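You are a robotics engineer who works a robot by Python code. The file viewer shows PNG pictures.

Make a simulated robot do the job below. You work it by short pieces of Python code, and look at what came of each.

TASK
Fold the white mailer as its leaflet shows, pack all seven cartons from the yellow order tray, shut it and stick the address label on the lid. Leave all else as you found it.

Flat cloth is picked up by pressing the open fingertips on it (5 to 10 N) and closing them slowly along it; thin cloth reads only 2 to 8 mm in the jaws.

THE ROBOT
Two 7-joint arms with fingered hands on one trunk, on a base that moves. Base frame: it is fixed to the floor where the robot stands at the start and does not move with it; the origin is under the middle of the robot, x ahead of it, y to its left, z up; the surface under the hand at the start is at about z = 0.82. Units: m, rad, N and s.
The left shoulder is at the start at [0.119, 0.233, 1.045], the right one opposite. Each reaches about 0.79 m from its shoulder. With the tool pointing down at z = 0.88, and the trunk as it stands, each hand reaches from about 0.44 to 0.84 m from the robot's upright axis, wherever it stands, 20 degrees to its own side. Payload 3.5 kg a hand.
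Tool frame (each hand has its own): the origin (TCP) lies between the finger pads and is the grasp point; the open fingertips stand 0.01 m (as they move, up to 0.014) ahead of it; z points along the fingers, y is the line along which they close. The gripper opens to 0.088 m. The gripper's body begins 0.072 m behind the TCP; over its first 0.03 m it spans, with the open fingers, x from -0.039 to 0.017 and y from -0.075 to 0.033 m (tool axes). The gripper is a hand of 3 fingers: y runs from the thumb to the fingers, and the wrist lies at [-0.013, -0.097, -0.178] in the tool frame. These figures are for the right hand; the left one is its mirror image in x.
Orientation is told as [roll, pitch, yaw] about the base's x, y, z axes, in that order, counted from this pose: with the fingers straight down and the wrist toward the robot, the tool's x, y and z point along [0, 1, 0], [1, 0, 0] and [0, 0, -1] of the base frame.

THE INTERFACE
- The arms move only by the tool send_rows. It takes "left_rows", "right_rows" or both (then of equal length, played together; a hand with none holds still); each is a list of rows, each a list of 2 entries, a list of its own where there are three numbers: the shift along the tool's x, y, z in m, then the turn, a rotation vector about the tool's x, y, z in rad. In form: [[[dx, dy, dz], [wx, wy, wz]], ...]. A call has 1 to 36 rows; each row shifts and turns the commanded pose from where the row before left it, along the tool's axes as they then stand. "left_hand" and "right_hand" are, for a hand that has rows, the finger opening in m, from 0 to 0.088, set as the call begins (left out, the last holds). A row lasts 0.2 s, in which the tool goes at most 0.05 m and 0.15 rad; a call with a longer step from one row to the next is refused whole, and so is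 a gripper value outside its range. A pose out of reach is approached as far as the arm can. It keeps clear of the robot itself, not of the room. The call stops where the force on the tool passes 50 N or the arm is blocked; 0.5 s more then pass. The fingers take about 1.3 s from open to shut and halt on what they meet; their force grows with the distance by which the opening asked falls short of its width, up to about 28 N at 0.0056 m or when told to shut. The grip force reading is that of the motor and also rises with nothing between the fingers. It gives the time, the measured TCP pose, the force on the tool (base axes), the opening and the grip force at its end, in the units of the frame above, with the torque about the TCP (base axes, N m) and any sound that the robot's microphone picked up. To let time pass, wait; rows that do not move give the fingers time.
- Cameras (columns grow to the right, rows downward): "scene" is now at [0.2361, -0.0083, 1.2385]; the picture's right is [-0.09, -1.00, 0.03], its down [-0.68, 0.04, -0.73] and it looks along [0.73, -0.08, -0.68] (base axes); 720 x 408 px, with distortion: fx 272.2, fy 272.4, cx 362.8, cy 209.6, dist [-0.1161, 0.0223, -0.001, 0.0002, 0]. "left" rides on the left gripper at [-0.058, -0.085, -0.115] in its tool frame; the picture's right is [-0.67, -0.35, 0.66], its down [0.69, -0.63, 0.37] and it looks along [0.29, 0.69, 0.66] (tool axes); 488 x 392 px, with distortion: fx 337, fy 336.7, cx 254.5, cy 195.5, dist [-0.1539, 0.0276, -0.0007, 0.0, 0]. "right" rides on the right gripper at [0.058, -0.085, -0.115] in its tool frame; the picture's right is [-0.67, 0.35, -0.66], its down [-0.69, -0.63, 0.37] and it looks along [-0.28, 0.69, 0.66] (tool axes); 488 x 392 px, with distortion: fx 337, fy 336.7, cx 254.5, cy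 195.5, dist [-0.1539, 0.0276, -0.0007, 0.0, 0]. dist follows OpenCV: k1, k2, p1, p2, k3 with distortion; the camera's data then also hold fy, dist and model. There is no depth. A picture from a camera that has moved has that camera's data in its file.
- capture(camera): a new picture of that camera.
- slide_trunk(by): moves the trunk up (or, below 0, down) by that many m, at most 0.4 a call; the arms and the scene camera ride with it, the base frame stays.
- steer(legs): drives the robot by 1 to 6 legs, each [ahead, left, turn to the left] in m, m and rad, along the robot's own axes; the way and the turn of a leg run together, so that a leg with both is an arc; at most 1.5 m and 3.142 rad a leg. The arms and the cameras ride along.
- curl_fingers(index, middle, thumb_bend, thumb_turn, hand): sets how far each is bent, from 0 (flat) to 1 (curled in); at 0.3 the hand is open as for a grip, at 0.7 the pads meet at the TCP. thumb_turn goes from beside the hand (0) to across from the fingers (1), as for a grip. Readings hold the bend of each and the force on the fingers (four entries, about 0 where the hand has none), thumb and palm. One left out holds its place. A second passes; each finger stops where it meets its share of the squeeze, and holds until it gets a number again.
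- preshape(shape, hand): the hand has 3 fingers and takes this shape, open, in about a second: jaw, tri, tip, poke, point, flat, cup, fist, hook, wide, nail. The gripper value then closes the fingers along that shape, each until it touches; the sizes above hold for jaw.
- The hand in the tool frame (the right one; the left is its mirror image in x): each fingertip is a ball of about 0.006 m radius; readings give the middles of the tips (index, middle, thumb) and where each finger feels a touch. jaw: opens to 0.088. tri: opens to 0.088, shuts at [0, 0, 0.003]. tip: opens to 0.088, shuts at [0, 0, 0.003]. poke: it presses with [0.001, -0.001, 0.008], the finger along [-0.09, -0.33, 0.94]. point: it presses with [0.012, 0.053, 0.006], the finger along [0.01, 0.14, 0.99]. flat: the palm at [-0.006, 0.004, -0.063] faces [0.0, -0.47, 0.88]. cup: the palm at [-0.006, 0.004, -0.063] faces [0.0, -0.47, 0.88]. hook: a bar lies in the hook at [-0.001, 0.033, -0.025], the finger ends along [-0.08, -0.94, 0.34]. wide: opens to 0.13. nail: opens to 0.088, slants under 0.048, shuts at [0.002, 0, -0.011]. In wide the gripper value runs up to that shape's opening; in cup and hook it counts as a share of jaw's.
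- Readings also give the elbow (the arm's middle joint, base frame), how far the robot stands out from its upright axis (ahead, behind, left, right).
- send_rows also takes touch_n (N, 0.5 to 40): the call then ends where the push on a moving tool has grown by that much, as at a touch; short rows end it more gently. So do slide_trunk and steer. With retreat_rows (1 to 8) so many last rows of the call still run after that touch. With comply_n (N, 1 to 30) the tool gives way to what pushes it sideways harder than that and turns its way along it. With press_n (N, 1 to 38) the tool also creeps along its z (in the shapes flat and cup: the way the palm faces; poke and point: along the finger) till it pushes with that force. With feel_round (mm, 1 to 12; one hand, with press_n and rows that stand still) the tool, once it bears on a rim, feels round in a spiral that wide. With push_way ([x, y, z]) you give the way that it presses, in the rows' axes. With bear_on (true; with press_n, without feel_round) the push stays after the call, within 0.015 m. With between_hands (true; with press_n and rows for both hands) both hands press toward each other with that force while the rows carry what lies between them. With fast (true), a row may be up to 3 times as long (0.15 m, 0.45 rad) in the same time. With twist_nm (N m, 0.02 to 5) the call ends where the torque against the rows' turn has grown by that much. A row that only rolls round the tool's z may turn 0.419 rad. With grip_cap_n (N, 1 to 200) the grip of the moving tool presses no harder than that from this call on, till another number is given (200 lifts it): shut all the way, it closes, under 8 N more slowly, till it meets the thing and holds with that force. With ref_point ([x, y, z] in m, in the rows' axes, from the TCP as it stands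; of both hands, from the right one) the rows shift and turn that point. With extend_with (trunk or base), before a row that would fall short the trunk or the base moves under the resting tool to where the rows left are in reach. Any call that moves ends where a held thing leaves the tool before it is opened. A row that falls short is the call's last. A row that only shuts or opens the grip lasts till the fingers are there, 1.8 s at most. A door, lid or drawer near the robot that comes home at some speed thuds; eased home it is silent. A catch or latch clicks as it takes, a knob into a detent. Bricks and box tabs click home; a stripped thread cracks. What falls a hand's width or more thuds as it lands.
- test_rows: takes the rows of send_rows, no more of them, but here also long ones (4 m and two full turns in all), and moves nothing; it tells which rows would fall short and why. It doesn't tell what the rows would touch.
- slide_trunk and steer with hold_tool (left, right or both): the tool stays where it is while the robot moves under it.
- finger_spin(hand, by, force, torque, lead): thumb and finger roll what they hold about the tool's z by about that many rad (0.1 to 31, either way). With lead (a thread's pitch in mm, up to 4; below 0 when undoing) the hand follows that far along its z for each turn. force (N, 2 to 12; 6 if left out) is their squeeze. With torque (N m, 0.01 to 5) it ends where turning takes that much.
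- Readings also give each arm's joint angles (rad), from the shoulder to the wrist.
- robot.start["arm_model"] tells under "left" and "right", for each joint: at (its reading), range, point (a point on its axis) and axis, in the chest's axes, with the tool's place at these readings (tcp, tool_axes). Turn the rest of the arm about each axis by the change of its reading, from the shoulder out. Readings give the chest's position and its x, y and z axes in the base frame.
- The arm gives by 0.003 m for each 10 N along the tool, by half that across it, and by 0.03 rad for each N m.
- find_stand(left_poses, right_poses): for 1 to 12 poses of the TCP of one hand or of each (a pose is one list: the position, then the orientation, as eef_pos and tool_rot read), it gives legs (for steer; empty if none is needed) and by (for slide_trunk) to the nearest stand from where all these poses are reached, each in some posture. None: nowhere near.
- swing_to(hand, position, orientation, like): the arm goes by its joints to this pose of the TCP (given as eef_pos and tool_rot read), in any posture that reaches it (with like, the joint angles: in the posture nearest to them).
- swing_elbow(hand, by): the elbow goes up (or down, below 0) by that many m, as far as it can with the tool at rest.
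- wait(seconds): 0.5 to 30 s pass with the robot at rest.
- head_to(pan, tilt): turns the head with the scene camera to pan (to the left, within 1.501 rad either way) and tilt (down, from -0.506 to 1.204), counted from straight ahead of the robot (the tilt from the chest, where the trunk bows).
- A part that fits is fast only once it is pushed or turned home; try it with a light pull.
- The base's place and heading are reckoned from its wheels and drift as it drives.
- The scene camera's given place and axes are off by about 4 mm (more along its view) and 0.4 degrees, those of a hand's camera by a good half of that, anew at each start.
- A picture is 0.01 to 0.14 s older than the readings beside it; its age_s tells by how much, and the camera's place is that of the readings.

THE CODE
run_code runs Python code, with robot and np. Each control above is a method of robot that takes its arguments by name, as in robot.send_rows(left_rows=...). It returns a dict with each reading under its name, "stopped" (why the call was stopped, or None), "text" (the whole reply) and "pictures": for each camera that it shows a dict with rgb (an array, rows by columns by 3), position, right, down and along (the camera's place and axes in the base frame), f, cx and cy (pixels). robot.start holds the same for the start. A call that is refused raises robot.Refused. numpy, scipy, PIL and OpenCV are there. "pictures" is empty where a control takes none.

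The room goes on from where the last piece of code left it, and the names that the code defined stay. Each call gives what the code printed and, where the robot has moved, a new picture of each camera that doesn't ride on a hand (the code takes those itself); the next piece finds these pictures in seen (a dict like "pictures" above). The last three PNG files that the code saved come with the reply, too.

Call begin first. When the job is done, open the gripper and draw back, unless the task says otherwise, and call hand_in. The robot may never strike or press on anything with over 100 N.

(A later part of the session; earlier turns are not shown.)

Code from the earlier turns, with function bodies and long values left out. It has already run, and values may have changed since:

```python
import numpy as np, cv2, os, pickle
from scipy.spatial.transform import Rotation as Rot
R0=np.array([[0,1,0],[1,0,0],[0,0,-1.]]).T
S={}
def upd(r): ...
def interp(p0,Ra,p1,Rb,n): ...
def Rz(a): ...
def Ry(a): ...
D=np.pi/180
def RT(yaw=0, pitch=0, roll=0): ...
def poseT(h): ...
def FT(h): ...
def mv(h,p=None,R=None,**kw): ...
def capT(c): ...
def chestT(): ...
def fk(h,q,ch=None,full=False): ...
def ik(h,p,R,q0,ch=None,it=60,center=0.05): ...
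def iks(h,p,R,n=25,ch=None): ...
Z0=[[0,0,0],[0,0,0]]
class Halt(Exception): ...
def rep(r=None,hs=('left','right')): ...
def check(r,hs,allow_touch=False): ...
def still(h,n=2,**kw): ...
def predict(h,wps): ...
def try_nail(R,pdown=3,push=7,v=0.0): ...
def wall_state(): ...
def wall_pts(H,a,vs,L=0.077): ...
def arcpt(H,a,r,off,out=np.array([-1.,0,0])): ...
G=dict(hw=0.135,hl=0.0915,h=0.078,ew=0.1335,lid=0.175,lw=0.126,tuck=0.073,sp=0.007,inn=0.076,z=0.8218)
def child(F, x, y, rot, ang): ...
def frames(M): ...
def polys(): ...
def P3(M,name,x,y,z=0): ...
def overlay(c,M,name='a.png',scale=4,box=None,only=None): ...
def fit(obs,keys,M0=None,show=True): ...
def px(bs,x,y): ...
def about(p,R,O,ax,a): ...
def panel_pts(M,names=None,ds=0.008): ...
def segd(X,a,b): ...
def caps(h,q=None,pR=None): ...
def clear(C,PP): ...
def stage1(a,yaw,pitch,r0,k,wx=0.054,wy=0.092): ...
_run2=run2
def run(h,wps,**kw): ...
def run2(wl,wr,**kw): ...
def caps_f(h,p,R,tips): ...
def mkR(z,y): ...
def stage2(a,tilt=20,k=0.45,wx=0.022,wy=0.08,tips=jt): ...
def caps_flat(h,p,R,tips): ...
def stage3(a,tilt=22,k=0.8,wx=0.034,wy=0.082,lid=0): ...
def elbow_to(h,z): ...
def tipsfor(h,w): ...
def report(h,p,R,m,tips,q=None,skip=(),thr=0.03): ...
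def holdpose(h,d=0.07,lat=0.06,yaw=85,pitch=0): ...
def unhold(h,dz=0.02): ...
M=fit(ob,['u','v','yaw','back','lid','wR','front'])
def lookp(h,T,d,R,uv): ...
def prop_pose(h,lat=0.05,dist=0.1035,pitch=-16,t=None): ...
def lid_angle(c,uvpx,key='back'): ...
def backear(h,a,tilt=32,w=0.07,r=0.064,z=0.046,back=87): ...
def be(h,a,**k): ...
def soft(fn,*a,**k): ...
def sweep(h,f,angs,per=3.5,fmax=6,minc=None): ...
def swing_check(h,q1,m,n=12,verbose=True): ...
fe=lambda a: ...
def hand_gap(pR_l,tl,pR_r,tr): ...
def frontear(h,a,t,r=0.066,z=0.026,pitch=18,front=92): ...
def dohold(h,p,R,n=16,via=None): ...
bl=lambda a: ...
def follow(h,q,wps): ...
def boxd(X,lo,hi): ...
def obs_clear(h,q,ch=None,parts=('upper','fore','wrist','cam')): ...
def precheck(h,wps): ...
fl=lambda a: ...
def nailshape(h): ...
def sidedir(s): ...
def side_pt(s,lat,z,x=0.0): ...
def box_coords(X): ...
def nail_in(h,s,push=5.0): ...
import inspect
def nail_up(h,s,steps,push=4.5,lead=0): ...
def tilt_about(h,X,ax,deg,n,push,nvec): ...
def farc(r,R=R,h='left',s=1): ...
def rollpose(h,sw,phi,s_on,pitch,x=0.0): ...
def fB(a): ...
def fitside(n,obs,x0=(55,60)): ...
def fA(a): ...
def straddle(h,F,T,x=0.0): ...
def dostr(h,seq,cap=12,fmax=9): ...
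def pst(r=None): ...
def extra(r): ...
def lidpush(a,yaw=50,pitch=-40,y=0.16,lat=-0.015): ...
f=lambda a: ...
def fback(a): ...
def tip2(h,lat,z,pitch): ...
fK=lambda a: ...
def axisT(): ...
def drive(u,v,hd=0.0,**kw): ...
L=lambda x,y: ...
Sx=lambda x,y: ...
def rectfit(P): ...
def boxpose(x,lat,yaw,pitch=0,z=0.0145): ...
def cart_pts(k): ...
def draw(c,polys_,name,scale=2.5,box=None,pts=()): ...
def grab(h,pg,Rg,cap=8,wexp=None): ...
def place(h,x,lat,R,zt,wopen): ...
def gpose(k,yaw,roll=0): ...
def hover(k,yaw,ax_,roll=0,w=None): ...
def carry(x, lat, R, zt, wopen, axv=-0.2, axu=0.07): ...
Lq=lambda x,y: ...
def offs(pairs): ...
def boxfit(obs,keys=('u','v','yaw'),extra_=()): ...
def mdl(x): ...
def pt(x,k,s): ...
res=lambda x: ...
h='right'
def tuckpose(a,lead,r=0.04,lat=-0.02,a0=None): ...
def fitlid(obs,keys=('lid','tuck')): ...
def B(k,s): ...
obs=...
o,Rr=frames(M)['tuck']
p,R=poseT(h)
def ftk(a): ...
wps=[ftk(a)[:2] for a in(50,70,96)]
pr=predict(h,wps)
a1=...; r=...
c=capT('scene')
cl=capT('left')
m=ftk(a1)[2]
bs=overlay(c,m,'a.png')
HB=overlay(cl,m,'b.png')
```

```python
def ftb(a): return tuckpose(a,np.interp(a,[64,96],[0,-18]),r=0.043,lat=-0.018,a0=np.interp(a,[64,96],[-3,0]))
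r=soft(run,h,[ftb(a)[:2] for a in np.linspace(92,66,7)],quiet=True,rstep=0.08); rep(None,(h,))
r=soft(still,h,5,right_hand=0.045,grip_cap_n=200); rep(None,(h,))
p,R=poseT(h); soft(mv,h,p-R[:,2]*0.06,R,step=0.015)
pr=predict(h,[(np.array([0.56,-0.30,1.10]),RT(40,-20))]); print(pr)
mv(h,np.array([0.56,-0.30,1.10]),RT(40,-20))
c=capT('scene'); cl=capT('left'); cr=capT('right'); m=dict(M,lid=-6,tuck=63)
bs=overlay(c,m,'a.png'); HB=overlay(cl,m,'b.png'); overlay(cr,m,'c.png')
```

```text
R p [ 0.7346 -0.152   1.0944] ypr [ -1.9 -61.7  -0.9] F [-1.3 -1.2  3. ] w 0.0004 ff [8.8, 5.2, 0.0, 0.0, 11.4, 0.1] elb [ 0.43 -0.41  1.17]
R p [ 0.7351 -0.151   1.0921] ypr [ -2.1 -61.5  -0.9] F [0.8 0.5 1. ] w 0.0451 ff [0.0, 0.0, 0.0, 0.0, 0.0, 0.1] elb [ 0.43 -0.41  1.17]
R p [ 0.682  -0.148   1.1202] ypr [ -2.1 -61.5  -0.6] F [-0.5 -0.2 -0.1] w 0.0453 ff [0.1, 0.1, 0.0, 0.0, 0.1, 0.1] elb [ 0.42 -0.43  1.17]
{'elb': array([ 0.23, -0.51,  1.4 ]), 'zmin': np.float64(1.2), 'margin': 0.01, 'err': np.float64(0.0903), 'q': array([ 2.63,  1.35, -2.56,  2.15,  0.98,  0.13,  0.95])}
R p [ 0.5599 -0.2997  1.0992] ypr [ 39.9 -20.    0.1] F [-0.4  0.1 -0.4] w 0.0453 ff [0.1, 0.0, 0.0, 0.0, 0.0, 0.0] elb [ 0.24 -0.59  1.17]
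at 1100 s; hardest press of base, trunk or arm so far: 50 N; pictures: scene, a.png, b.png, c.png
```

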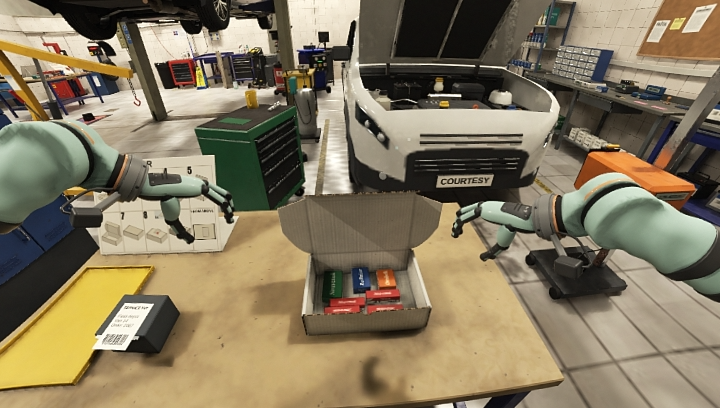

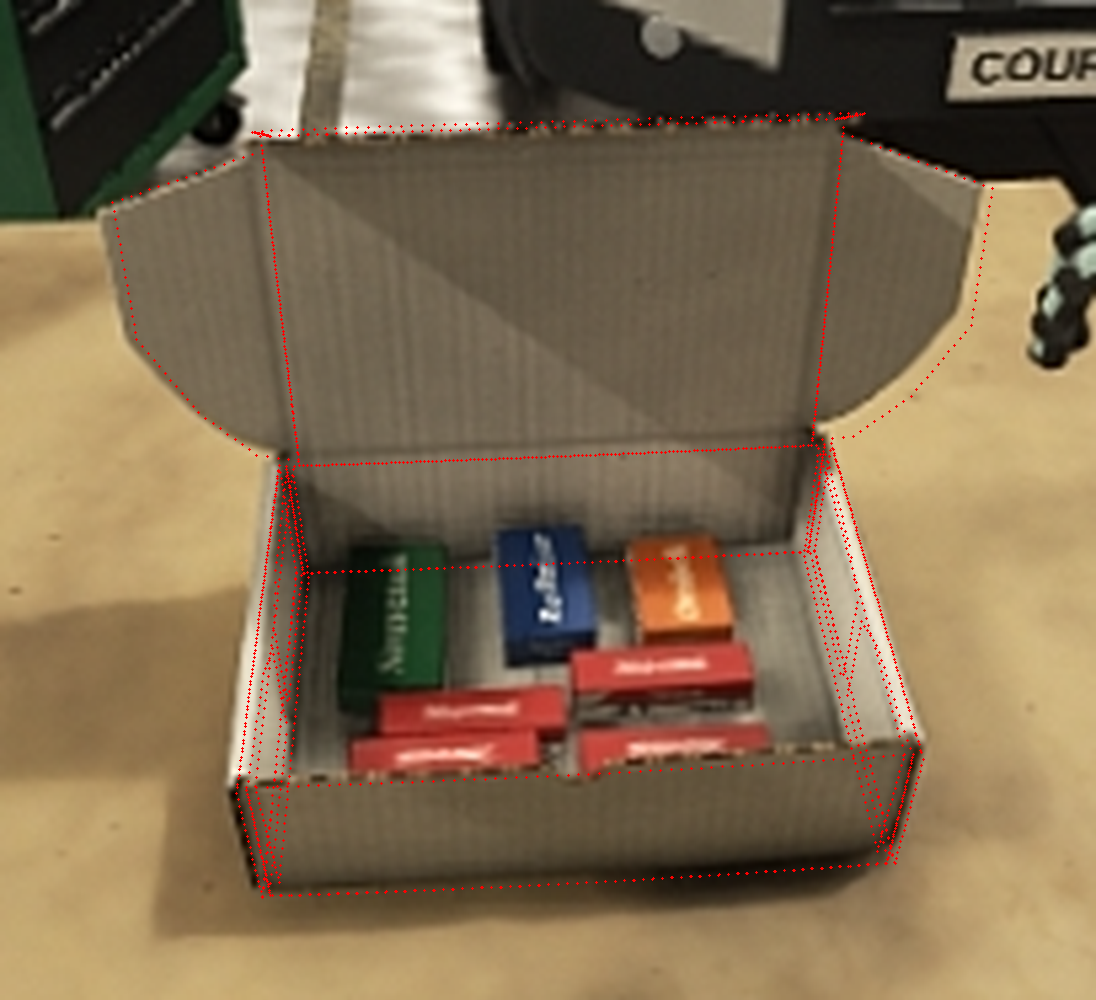

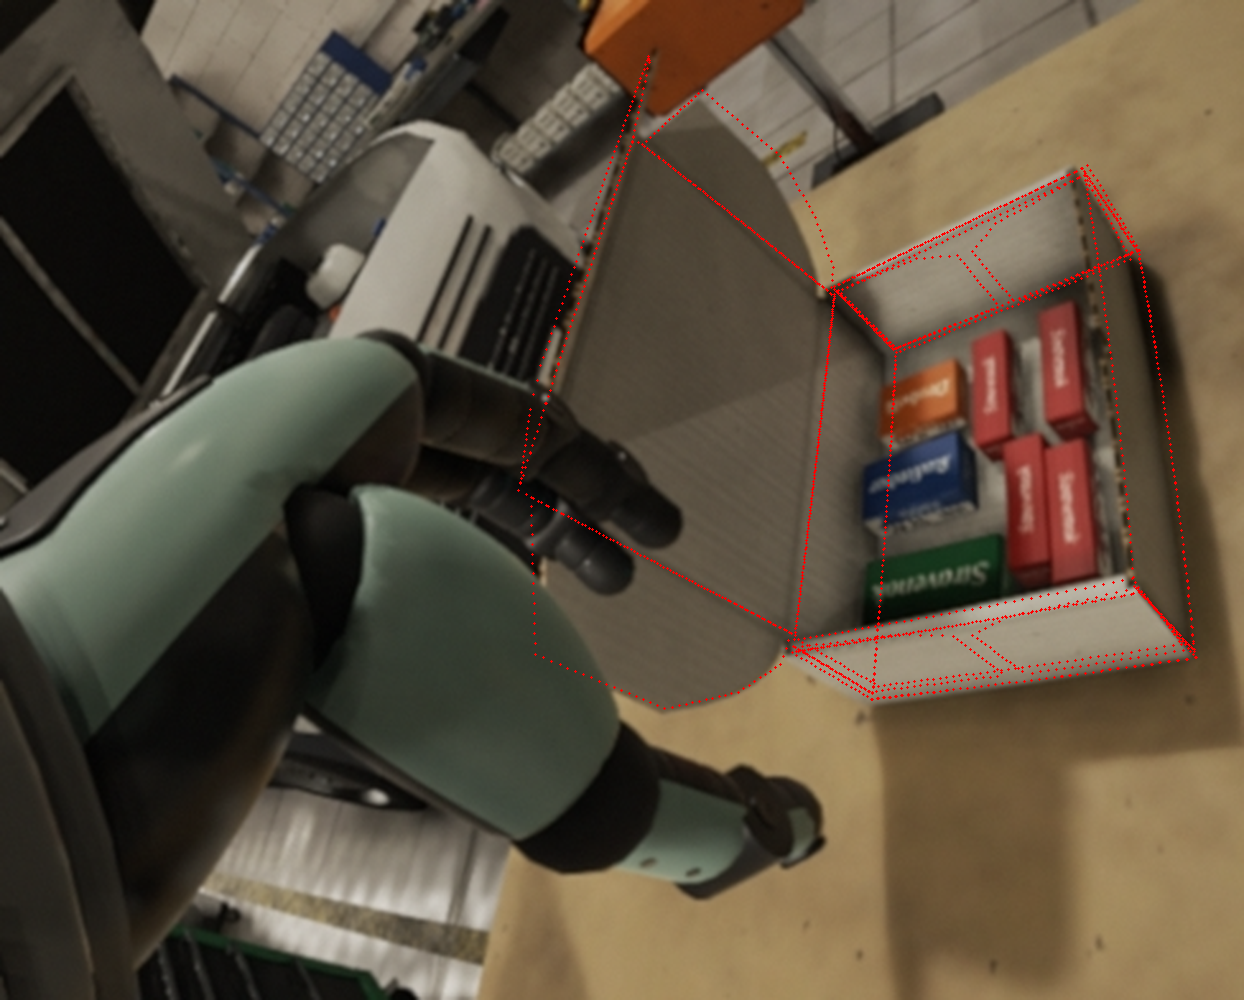

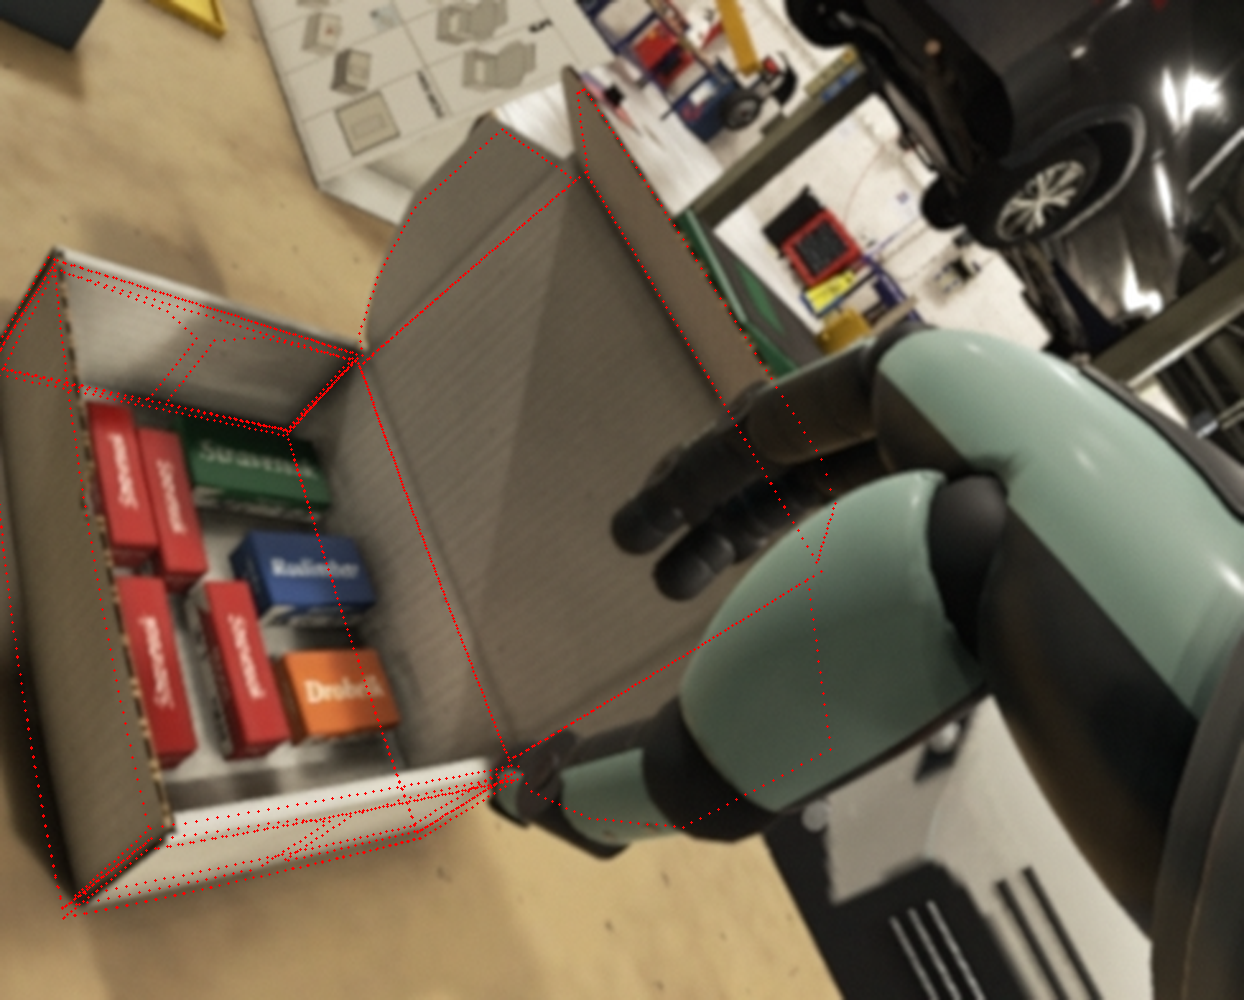

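```python
obs=[(c,'base',B('tf',1),px(bs,229,783)),(c,'base',B('tf',-1),px(bs,922,737)),(c,'base',B('bf',1),px(bs,254,886)),(c,'base',B('bf',-1),px(bs,895,853)),(c,'base',B('tb',1),px(bs,273,456)),(c,'base',B('tb',-1),px(bs,826,434)),
(cl,'base',B('tf',-1),px(HB,1077,166)),(cl,'base',B('tf',1),px(HB,1134,585)),(cl,'base',B('bf',1),px(HB,1190,652)),(cl,'base',B('bb',1),px(HB,871,702)),(cl,'base',B('tb',1),px(HB,786,650)),
(cr,'base',B('tf',1),px(HB,54,248)),(cr,'base',B('tf',-1),px(HB,172,838)),(cr,'base',B('bf',-1),px(HB,76,909)),(cr,'base',B('bb',-1),px(HB,418,833)),
(c,'wL',(0.068,-0.150,0),px(bs,97,211)),(c,'wR',(0.068,0.150,0),px(bs,981,183)),(c,'wL',(0.068,-0.078,0),px(bs,128,340)),(c,'wR',(0.068,0.078,0),px(bs,960,308)),
(cl,'wL',(0.068,-0.078,0),px(HB,665,712)),(cl,'wR',(0.068,0.150,0),px(HB,700,96)),(cr,'wL',(0.068,-0.150,0),px(HB,490,113)),(cl,'wR',(0.068,0.078,0),px(HB,768,165)),(cr,'wL',(0.068,-0.078,0),px(HB,413,193)),
(cr,'lid',(0.178,0.128,0),px(HB,574,157)),(cl,'lid',(0.178,-0.128,0),px(HB,637,140)),(cl,'lid',(0,-0.128,0),px(HB,823,294)),(cr,'lid',(0,0.128,0),px(HB,366,352)),(c,'lid',(0,-0.128,0),px(bs,811,430))]
G['h']=0.080; M.update(lid=-3,tuck=62)
m=boxfit(obs,('u','v','yaw','back','lid','wL','wR')); M.update(m)
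def wingpose(h,m,opt,lag,el=12,r=0.048,y=0.118):
    s=1 if h=='left' else -1; n='wL' if s>0 else 'wR'
    X=P3(m,n,r,-s*y,0); t=m[n]-lag
    if opt=='a': R=RT(M['yaw']+s*t)@Ry(-s*(90-el)*D)
    else: R=RT(M['yaw']+s*(t-180))@Ry(s*(90-el)*D)
    return X-R@np.array([0,0,0.003]),R
def wseq(opt):
    out=[]
    for w,lid,lag in((5,0,-10),(30,0,-5),(60,0,5),(91,0,18),(91,22,18),(91,45,18)):
        out.append((dict(M,wL=w,wR=w,lid=M['lid']+lid),lag if opt=='a' else -10))
    return out
cp,cR=chestT(); a=axisT(); print(a,cp)
for opt in 'ad':
  for du,dz in((0,0),(0.06,0),(0.06,-0.08)):
    ch=(cp+np.array([du,-0.04,dz]),Rz(3.3*D)@cR)
    hh='left'; sq=wseq(opt); p,R=wingpose(hh,sq[0][0],opt,sq[0][1])
    for q0,mg,e in iks(hh,p,R,12,ch)[:2]:
        q=q0; out=[]; pp,RR=p,R; mm=9; em=0
        for m_,lag in sq[1:]:
            p2,R2=wingpose(hh,m_,opt,lag)
            for a_,b_ in interp(pp,RR,p2,R2,6):
                q,e_,mg_=ik(hh,a_,b_,q,ch,it=10,center=0); mm=min(mm,mg_); em=max(em,e_)
            pp,RR=p2,R2; out.append(q.round(1).tolist())
        print(opt,du,dz,'q0',q0.round(1),'mid',out[2],'end',out[-1],round(mm,2),round(em,4),fk(hh,q,ch,True)[2][3].round(2))
```

```text
{'u': np.float64(0.6781), 'v': np.float64(-0.1307), 'yaw': np.float64(-2.0164), 'back': np.float64(89.2785), 'lid': np.float64(-1.4625), 'wL': np.float64(2.8643), 'wR': np.float64(7.7491)} [ 0.6  0.5  0.   0.9  2.3  1.6 -1.7 -0.  -0.6  0.4 -0.4 -0.7 -0.7 -0.1  0.2  3.   1.   1.3 -1.  -0.2 -0.8  3.  -0.2  1.5 -1.6  2.9 -0.1  0.1  2.6 -2.4  0.5
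 -0.2  0.8 -0.4 -0.2  0.4  0.3  0.6  0.7  0.2 -1.8 -0.9  0.7  0.8  0.4 -0.7 -1.2  1.9  0.2  0.1 -0.7 -2.4  0.2  2.7 -1.   3.  -1.2  0.5]
[ 0.1077 -0.0667 -0.112 ] [ 0.1116 -0.0652  1.1789]
a 0 0 q0 [ 1.3  1.1 -1.5  1.4  1.2  0.3  1.6] mid [1.6, 0.7, -1.8, 1.8, 2.6, 2.0, -0.3] end [1.6, 0.6, -2.0, 1.9, 2.4, 2.4, -0.2] 0.23 0.0 [0.48 0.18 1.17]
a 0 0 q0 [ 1.3  1.1 -1.5  1.4 -1.7 -0.3 -1.4] mid [1.3, 0.7, -1.4, 1.8, 0.6, -2.1, -2.4] end [1.0, 0.7, -1.4, 1.9, 0.5, -2.3, -2.2] 0.5 0.0 [0.42 0.24 1.05]
a 0.06 0 q0 [ 0.6  0.9 -0.5  1.7 -1.9  0.4 -2.1] mid [2.3, 0.2, -2.6, 2.0, -2.9, 1.7, 0.8] end [2.1, -0.0, -2.6, 2.1, -2.9, 1.9, 0.9] 0.01 0.3415 [ 0.49 -0.03  1.27]
a 0.06 0 q0 [ 0.8  1.1 -0.8  1.7  0.9 -0.1  1.8] mid [0.4, -0.1, -0.3, 2.0, -0.6, -1.3, 2.5] end [0.1, -0.0, -0.5, 2.1, -0.8, -1.2, 2.7] 0.28 0.0 [0.23 0.1  0.87]
a 0.06 -0.08 q0 [ 0.7  1.  -0.4  1.8 -2.1  0.6 -1.9] mid [2.5, 0.3, -2.6, 2.1, -2.8, 1.6, 0.7] end [2.4, 0.1, -2.5, 2.2, -2.8, 1.9, 0.9] 0.01 0.256 [ 0.47 -0.01  1.27]
a 0.06 -0.08 q0 [ 0.9  1.2 -0.8  1.8  1.1 -0.2  1.9] mid [0.7, 0.2, -0.5, 2.1, -0.1, -1.9, 2.8] end [0.4, 0.3, -0.7, 2.2, -0.2, -1.9, 3.0] 0.04 0.0 [0.35 0.17 0.82]
at 1100 s; hardest press of base, trunk or arm so far: 50 N; pictures: none, as the robot has not moved
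```

```python
mv('left',np.array([0.58,0.10,1.10]),RT(-46,-20),quiet=True)
drive(0.125,-0.112,-2.0)
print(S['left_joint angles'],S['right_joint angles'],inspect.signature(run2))
def wsq(el):
    return [(dict(M,wL=max(w,M['wL']),wR=max(w,M['wR'])),lag,el) for w,lag in((0,-5),(15,-12),(35,0),(60,18),(88,36))]
for el in (35,50):
  for hh,s in(('left',1),('right',-1)):
    sq=wsq(el); wps=[wingpose(hh,m_,'a',lag,e) for m_,lag,e in sq]
    p,R=wps[0]; wps=[(p+sidedir(s)*0.07+[-0.10,0,0.06],RT(0)@Ry(-s*20*D)),(p+sidedir(s)*0.06+[0,0,0.02],R)]+wps; ms=[M,M]+[x[0] for x in sq]
    for k in (2,3,5,7):
        pr=predict(hh,wps[:k]); print(el,hh,k,pr['q'],pr['margin'],pr['err'],pr['elb'],obs_clear(hh,pr['q']),report(hh,*wps[k-1],ms[k-1],tipsfor(hh,0.002),pr['q'],thr=0.012,skip=('wL','wR')))
```

```text
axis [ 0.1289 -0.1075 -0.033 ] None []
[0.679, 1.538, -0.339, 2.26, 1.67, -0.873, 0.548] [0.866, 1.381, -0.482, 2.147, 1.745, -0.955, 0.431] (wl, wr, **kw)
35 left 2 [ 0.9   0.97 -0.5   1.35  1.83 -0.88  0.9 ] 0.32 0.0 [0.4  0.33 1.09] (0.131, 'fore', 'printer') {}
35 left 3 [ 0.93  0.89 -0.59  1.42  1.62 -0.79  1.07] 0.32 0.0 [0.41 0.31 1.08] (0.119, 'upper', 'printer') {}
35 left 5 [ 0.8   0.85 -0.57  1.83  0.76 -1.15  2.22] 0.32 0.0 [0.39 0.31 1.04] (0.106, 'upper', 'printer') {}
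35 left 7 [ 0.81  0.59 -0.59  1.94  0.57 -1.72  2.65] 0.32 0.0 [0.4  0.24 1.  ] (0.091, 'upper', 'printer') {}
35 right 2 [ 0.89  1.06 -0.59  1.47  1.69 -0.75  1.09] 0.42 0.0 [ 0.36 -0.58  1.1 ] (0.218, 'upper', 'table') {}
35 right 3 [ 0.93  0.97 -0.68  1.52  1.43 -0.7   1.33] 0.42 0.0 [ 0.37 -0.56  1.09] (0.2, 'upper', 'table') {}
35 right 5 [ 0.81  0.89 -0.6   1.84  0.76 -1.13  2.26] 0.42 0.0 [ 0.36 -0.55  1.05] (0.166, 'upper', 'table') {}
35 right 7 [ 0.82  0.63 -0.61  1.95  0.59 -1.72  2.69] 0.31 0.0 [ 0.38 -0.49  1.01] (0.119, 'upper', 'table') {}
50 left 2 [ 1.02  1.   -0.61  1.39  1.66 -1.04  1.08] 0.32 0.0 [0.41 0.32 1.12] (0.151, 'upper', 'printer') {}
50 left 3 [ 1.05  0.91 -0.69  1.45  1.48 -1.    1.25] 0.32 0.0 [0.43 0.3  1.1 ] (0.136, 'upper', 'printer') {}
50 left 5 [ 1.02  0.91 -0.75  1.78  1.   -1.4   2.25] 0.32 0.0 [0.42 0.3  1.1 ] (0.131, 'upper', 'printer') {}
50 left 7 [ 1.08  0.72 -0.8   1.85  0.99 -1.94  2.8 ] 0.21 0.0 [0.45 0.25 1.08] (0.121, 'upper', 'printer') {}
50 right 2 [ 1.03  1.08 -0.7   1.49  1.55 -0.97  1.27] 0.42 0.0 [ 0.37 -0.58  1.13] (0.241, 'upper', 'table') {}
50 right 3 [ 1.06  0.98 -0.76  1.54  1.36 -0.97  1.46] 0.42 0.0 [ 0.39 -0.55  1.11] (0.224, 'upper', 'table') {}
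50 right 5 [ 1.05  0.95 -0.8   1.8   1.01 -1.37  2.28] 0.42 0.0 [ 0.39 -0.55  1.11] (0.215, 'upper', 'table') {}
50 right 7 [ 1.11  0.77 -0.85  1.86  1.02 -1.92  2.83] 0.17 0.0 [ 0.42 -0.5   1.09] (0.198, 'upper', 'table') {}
at 1103 s; hardest press of base, trunk or arm so far: 50 N; pictures: scene
```

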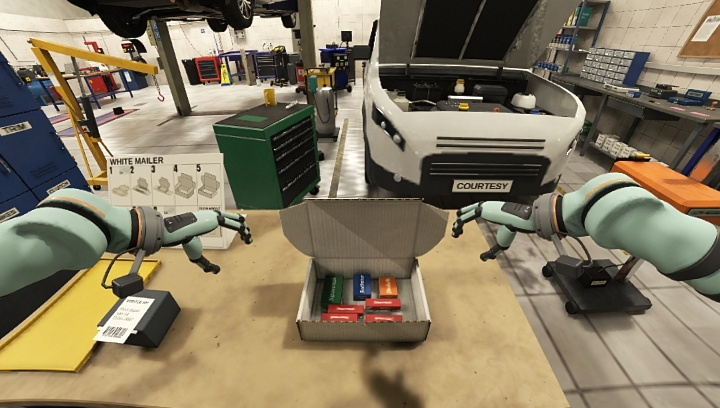

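```python
el=35; sq=wsq(el); W={}
for hh,s in(('left',1),('right',-1)):
    p,R=wingpose(hh,sq[0][0],'a',-5,el)
    W[hh]=[(p+sidedir(s)*0.07+[-0.10,0,0.06],RT(0)@Ry(-s*20*D)),(p+sidedir(s)*0.045+[0,0,0.02],R)]
run2(W['left'],W['right'],left_hand=0.05,right_hand=0.05); rep()
c=capT('scene'); cl=capT('left'); cr=capT('right')
bs=overlay(c,M,'a.png'); HB=overlay(cl,M,'b.png'); overlay(cr,M,'c.png')
```

```text
L p [0.7782 0.0924 1.0424] ypr [  5.9   0.1 -55.3] F [0.3 1.  0.1] w 0.0495 ff [0.0, 0.0, 0.0, 0.1, 0.1, 0.0] elb [0.4  0.33 1.09]
R p [ 0.7609 -0.3536  1.0416] ypr [-14.8  -0.2  54.8] F [-0.1  0.9 -0.5] w 0.05 ff [0.0, 0.1, 0.1, 0.1, 0.1, 0.0] elb [ 0.36 -0.58  1.1 ]
L p [0.7782 0.0924 1.0424] ypr [  5.9   0.1 -55.3] F [0.3 1.  0.1] w 0.0495 ff [0.0, 0.0, 0.0, 0.1, 0.1, 0.0] elb [0.4  0.33 1.09]
R p [ 0.7609 -0.3536  1.0416] ypr [-14.8  -0.2  54.8] F [-0.1  0.9 -0.5] w 0.05 ff [0.0, 0.1, 0.1, 0.1, 0.1, 0.0] elb [ 0.36 -0.58  1.1 ]
at 1107 s; hardest press of base, trunk or arm so far: 50 N; pictures: scene, a.png, b.png, c.png
```

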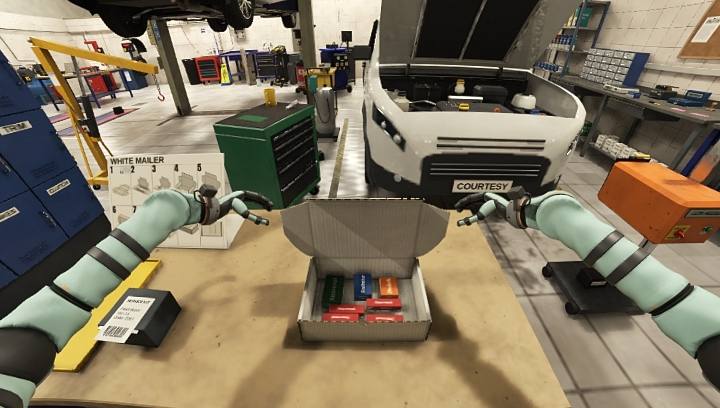

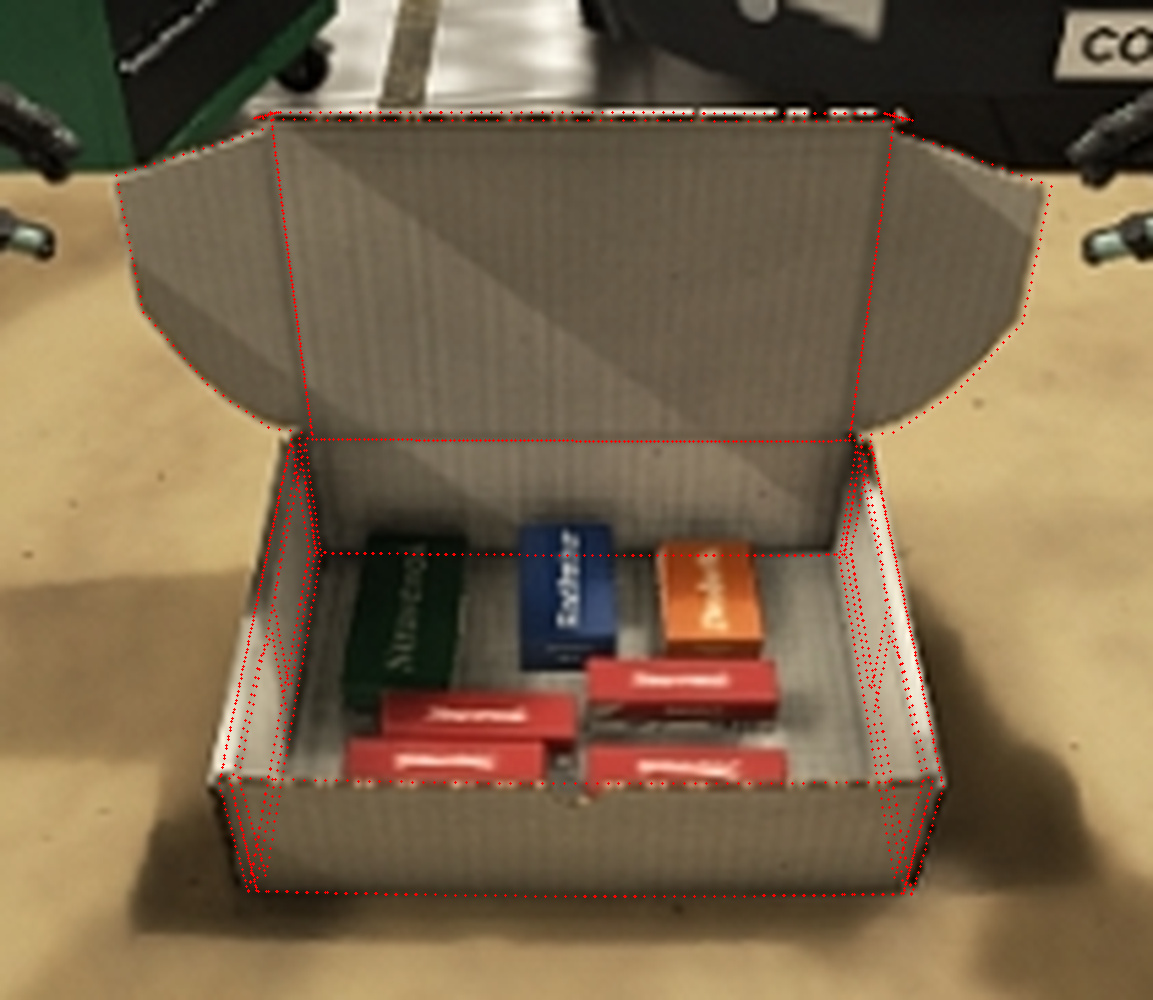

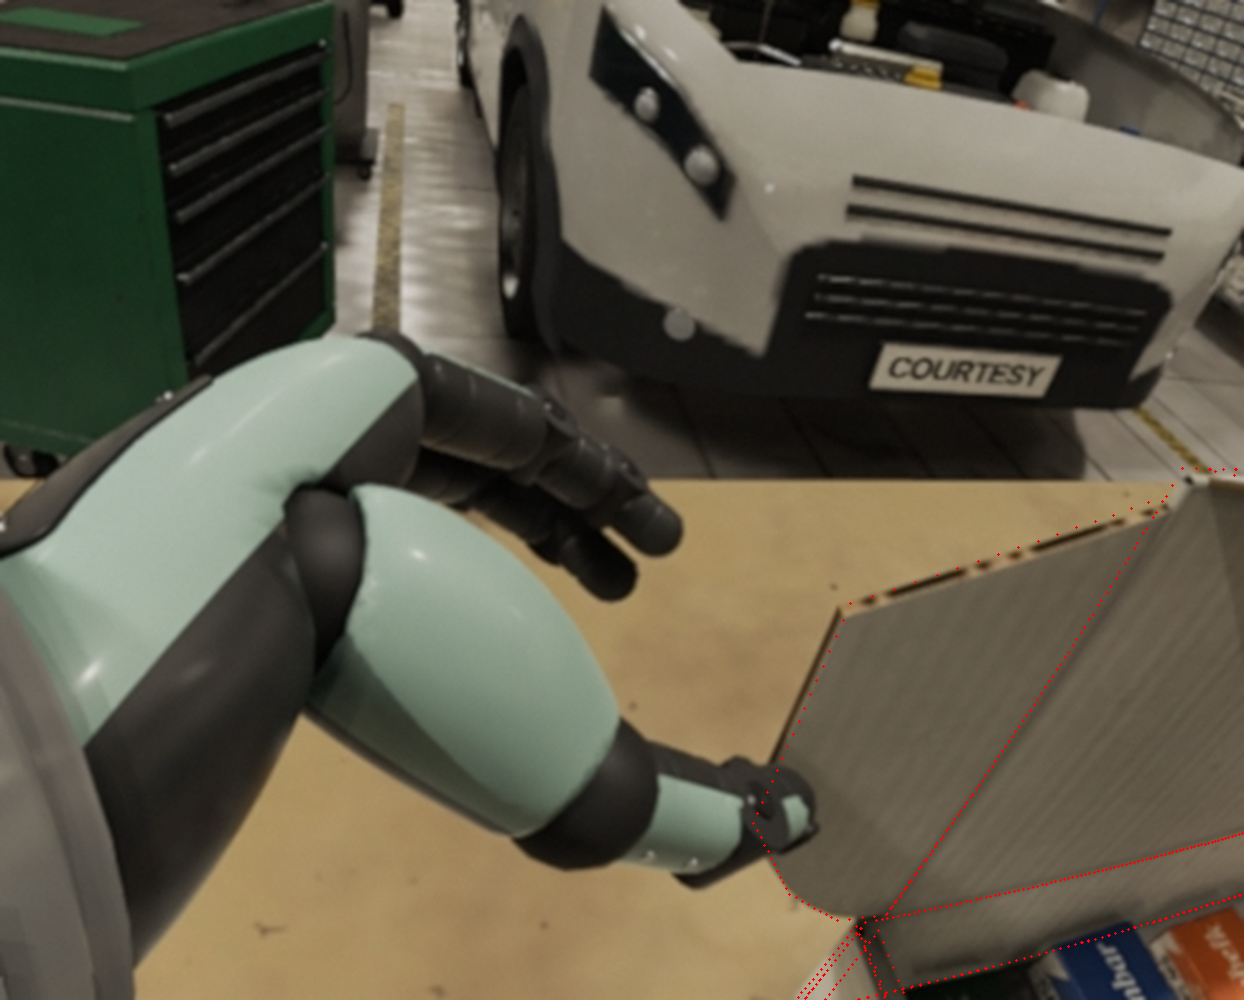

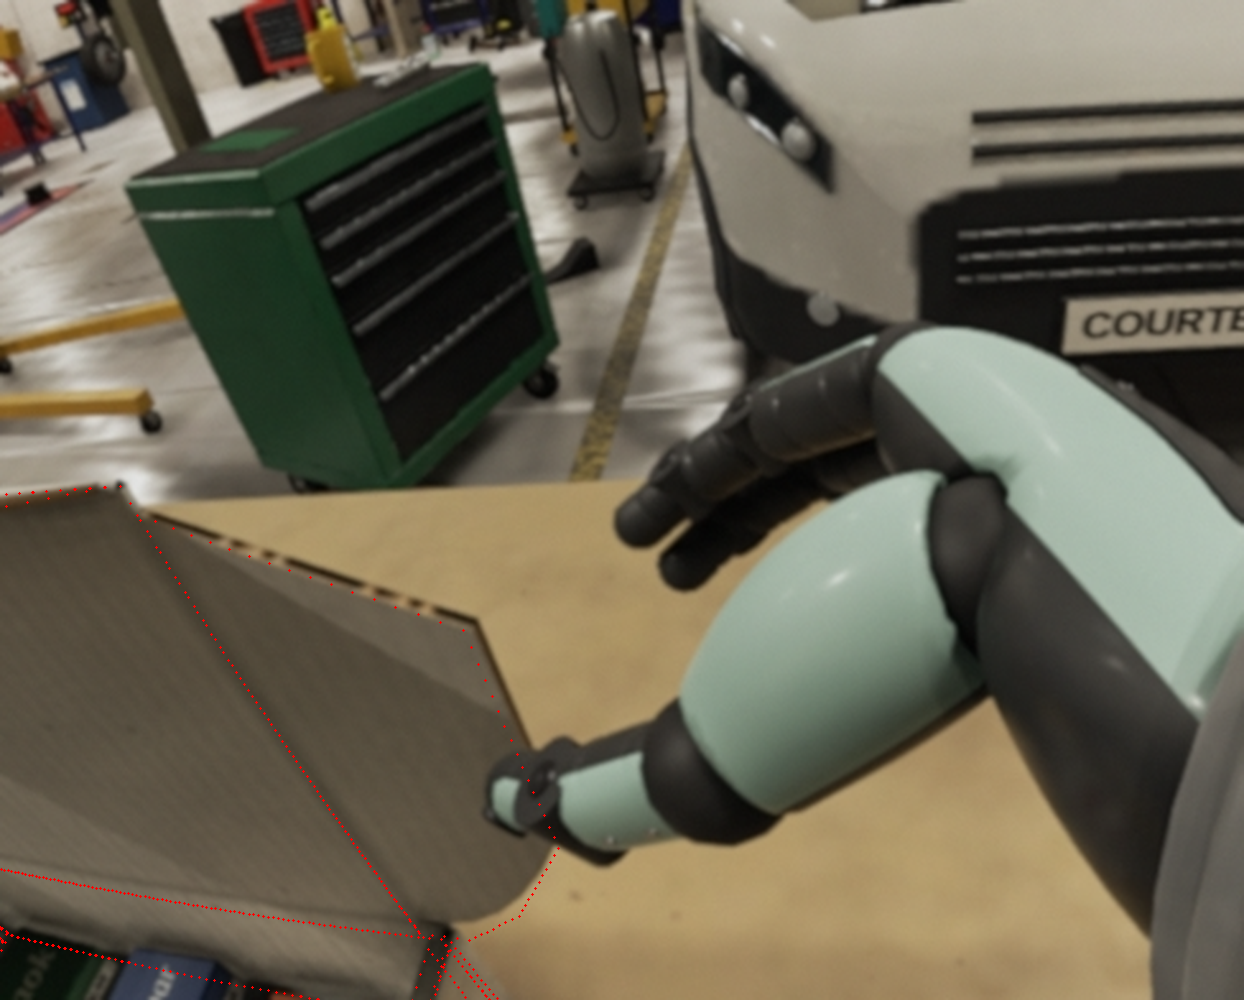

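```python
def wboth(w,lag=None,m0=None):
    lag=np.interp(w,[0,15,35,60,88],[-5,-12,0,18,36]) if lag is None else lag
    m=dict(m0 or M); m['wL']=max(w,M['wL']); m['wR']=max(w,M['wR'])
    return wingpose('left',m,'a',lag,el),wingpose('right',m,'a',lag,el),m
def fl2(tag=''): print(tag,'L',FT('left').round(1),S['left_finger forces'][:2],S['left_finger forces'][4],S['left_gripper_width'],'R',FT('right').round(1),S['right_finger forces'][:2],S['right_finger forces'][4],S['right_gripper_width'])
def still2(n,**kw):
    r=upd(robot.send_rows(left_rows=[Z0]*n,right_rows=[Z0]*n,**kw)); check(r,('left','right')); return r
def sweep2(f,angs,per=4,fmax=12):
    for a0,a1 in zip(angs[:-1],angs[1:]):
        A=np.linspace(a0,a1,max(2,int(abs(a1-a0)/per))+1)[1:]; P=[f(a) for a in A]
        for k in range(3):
            i=int(np.argmin([np.linalg.norm(x[0][0]-poseT('left')[0]) for x in P])) if k else 0
            try: run2([x[0] for x in P[i:]],[x[1] for x in P[i:]],quiet=True); break
            except Halt:
                if 'held thing left' not in (S['stopped'] or ''): raise
        fl2(round(a1))
        if max(np.linalg.norm(FT('left')),np.linalg.norm(FT('right')))>fmax: print('halt: force'); return a1
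```

```text
at 1107 s; hardest press of base, trunk or arm so far: 50 N; pictures: none, as the robot has not moved
```

```python
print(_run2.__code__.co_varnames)
a_,b_,m=wboth(0)
run2([a_],[b_],step=0.012,quiet=True); fl2('in')
still2(6,left_hand=0.0,right_hand=0.0,grip_cap_n=13); fl2('pinch')
a=sweep2(wboth,[0,10,20,35])
c=capT('scene'); cl=capT('left'); cr=capT('right'); m=wboth(a or 35)[2]
bs=overlay(c,m,'a.png'); HB=overlay(cl,m,'b.png')
```

```text
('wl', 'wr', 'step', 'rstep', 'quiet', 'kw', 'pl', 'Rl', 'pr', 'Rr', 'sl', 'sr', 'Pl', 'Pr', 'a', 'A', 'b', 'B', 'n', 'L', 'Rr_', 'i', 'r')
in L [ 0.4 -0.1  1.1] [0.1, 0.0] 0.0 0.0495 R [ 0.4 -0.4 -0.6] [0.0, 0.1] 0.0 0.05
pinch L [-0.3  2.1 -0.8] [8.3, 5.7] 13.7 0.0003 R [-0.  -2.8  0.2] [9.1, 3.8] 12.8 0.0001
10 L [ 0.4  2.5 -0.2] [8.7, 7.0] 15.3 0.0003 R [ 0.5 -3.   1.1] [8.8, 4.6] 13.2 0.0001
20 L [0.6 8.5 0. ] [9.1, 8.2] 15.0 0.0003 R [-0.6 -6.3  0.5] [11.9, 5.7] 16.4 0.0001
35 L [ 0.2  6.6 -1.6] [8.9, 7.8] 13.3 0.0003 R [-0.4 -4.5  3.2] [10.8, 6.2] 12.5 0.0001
at 1115 s; hardest press of base, trunk or arm so far: 50 N; pictures: scene, a.png, b.png
```

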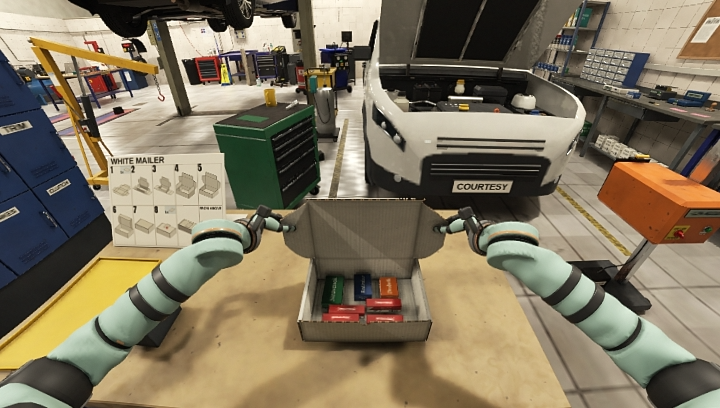

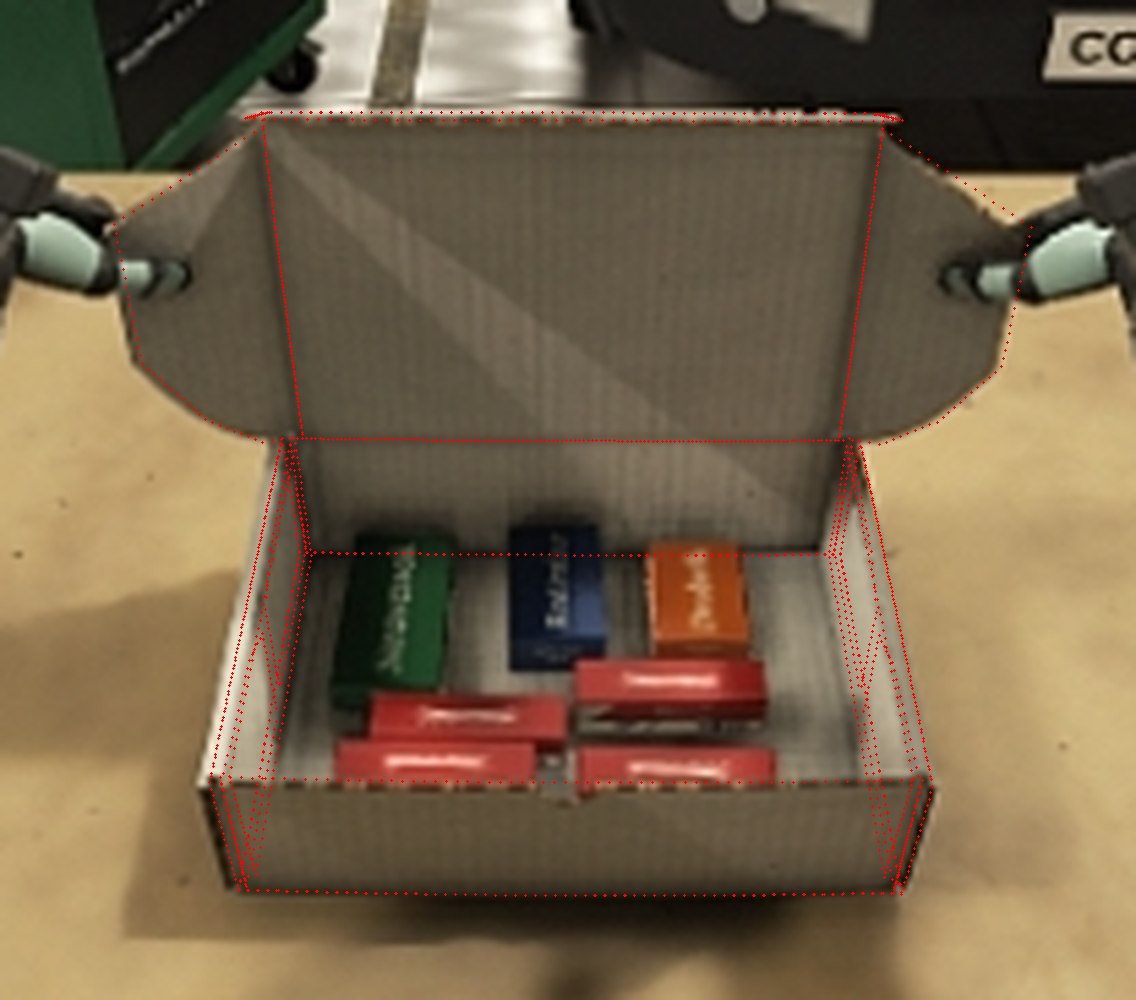

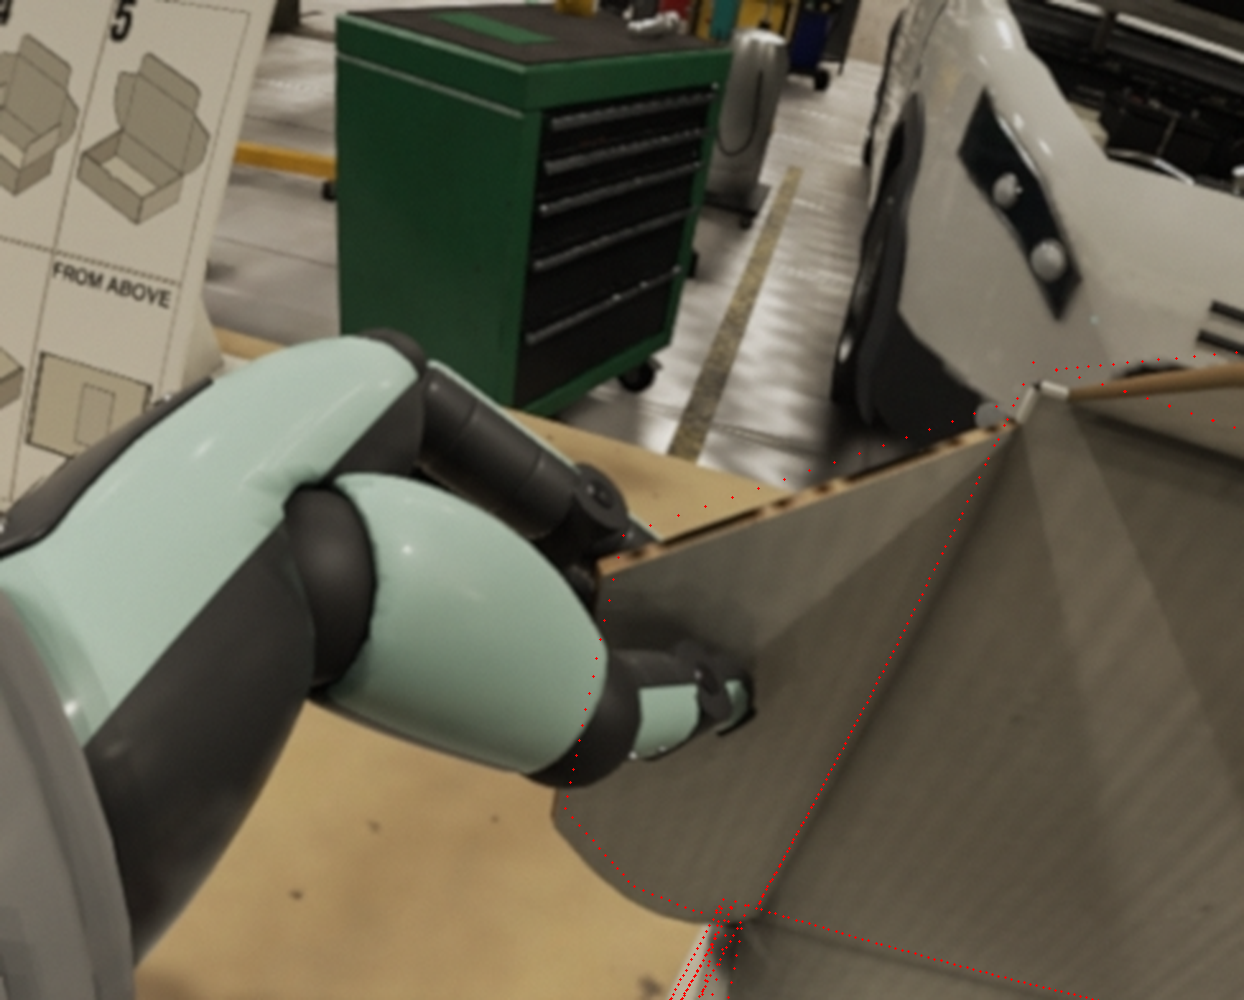

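```python
soft(still2,3,left_hand=0.0,right_hand=0.0,grip_cap_n=7); fl2('light')
a=sweep2(wboth,[35,48,60,74,88],fmax=13)
c=capT('scene'); cl=capT('left'); cr=capT('right'); m=wboth(a or 88)[2]
bs=overlay(c,m,'a.png'); HB=overlay(cl,m,'b.png'); overlay(cr,m,'c.png')
```

```text
light L [ 0.4  3.6 -1.6] [5.1, 5.6] 7.9 0.0003 R [ 0.1 -3.2  2.9] [6.1, 3.3] 6.8 0.0001
48 L [-0.1  5.2 -2.5] [7.0, 3.8] 6.9 0.0003 R [ 0.  -5.2  0.9] [7.9, 2.2] 6.1 0.0004
60 L [ 0.9  6.  -1.5] [10.5, 3.0] 8.3 0.0003 R [-1.1 -4.8  1.3] [9.6, 1.1] 6.5 0.0002
74 L [0.5 8.5 1.3] [14.0, 3.8] 9.9 0.0003 R [ 0.5 -8.7  0.6] [14.5, 2.6] 9.0 0.0002
88 L [ 1.4 12.7  1.3] [17.5, 8.2] 12.4 0.0003 R [-1.4 -9.6  2.2] [18.1, 3.1] 9.8 0.0008
at 1120 s; hardest press of base, trunk or arm so far: 50 N; pictures: scene, a.png, b.png, c.png
```

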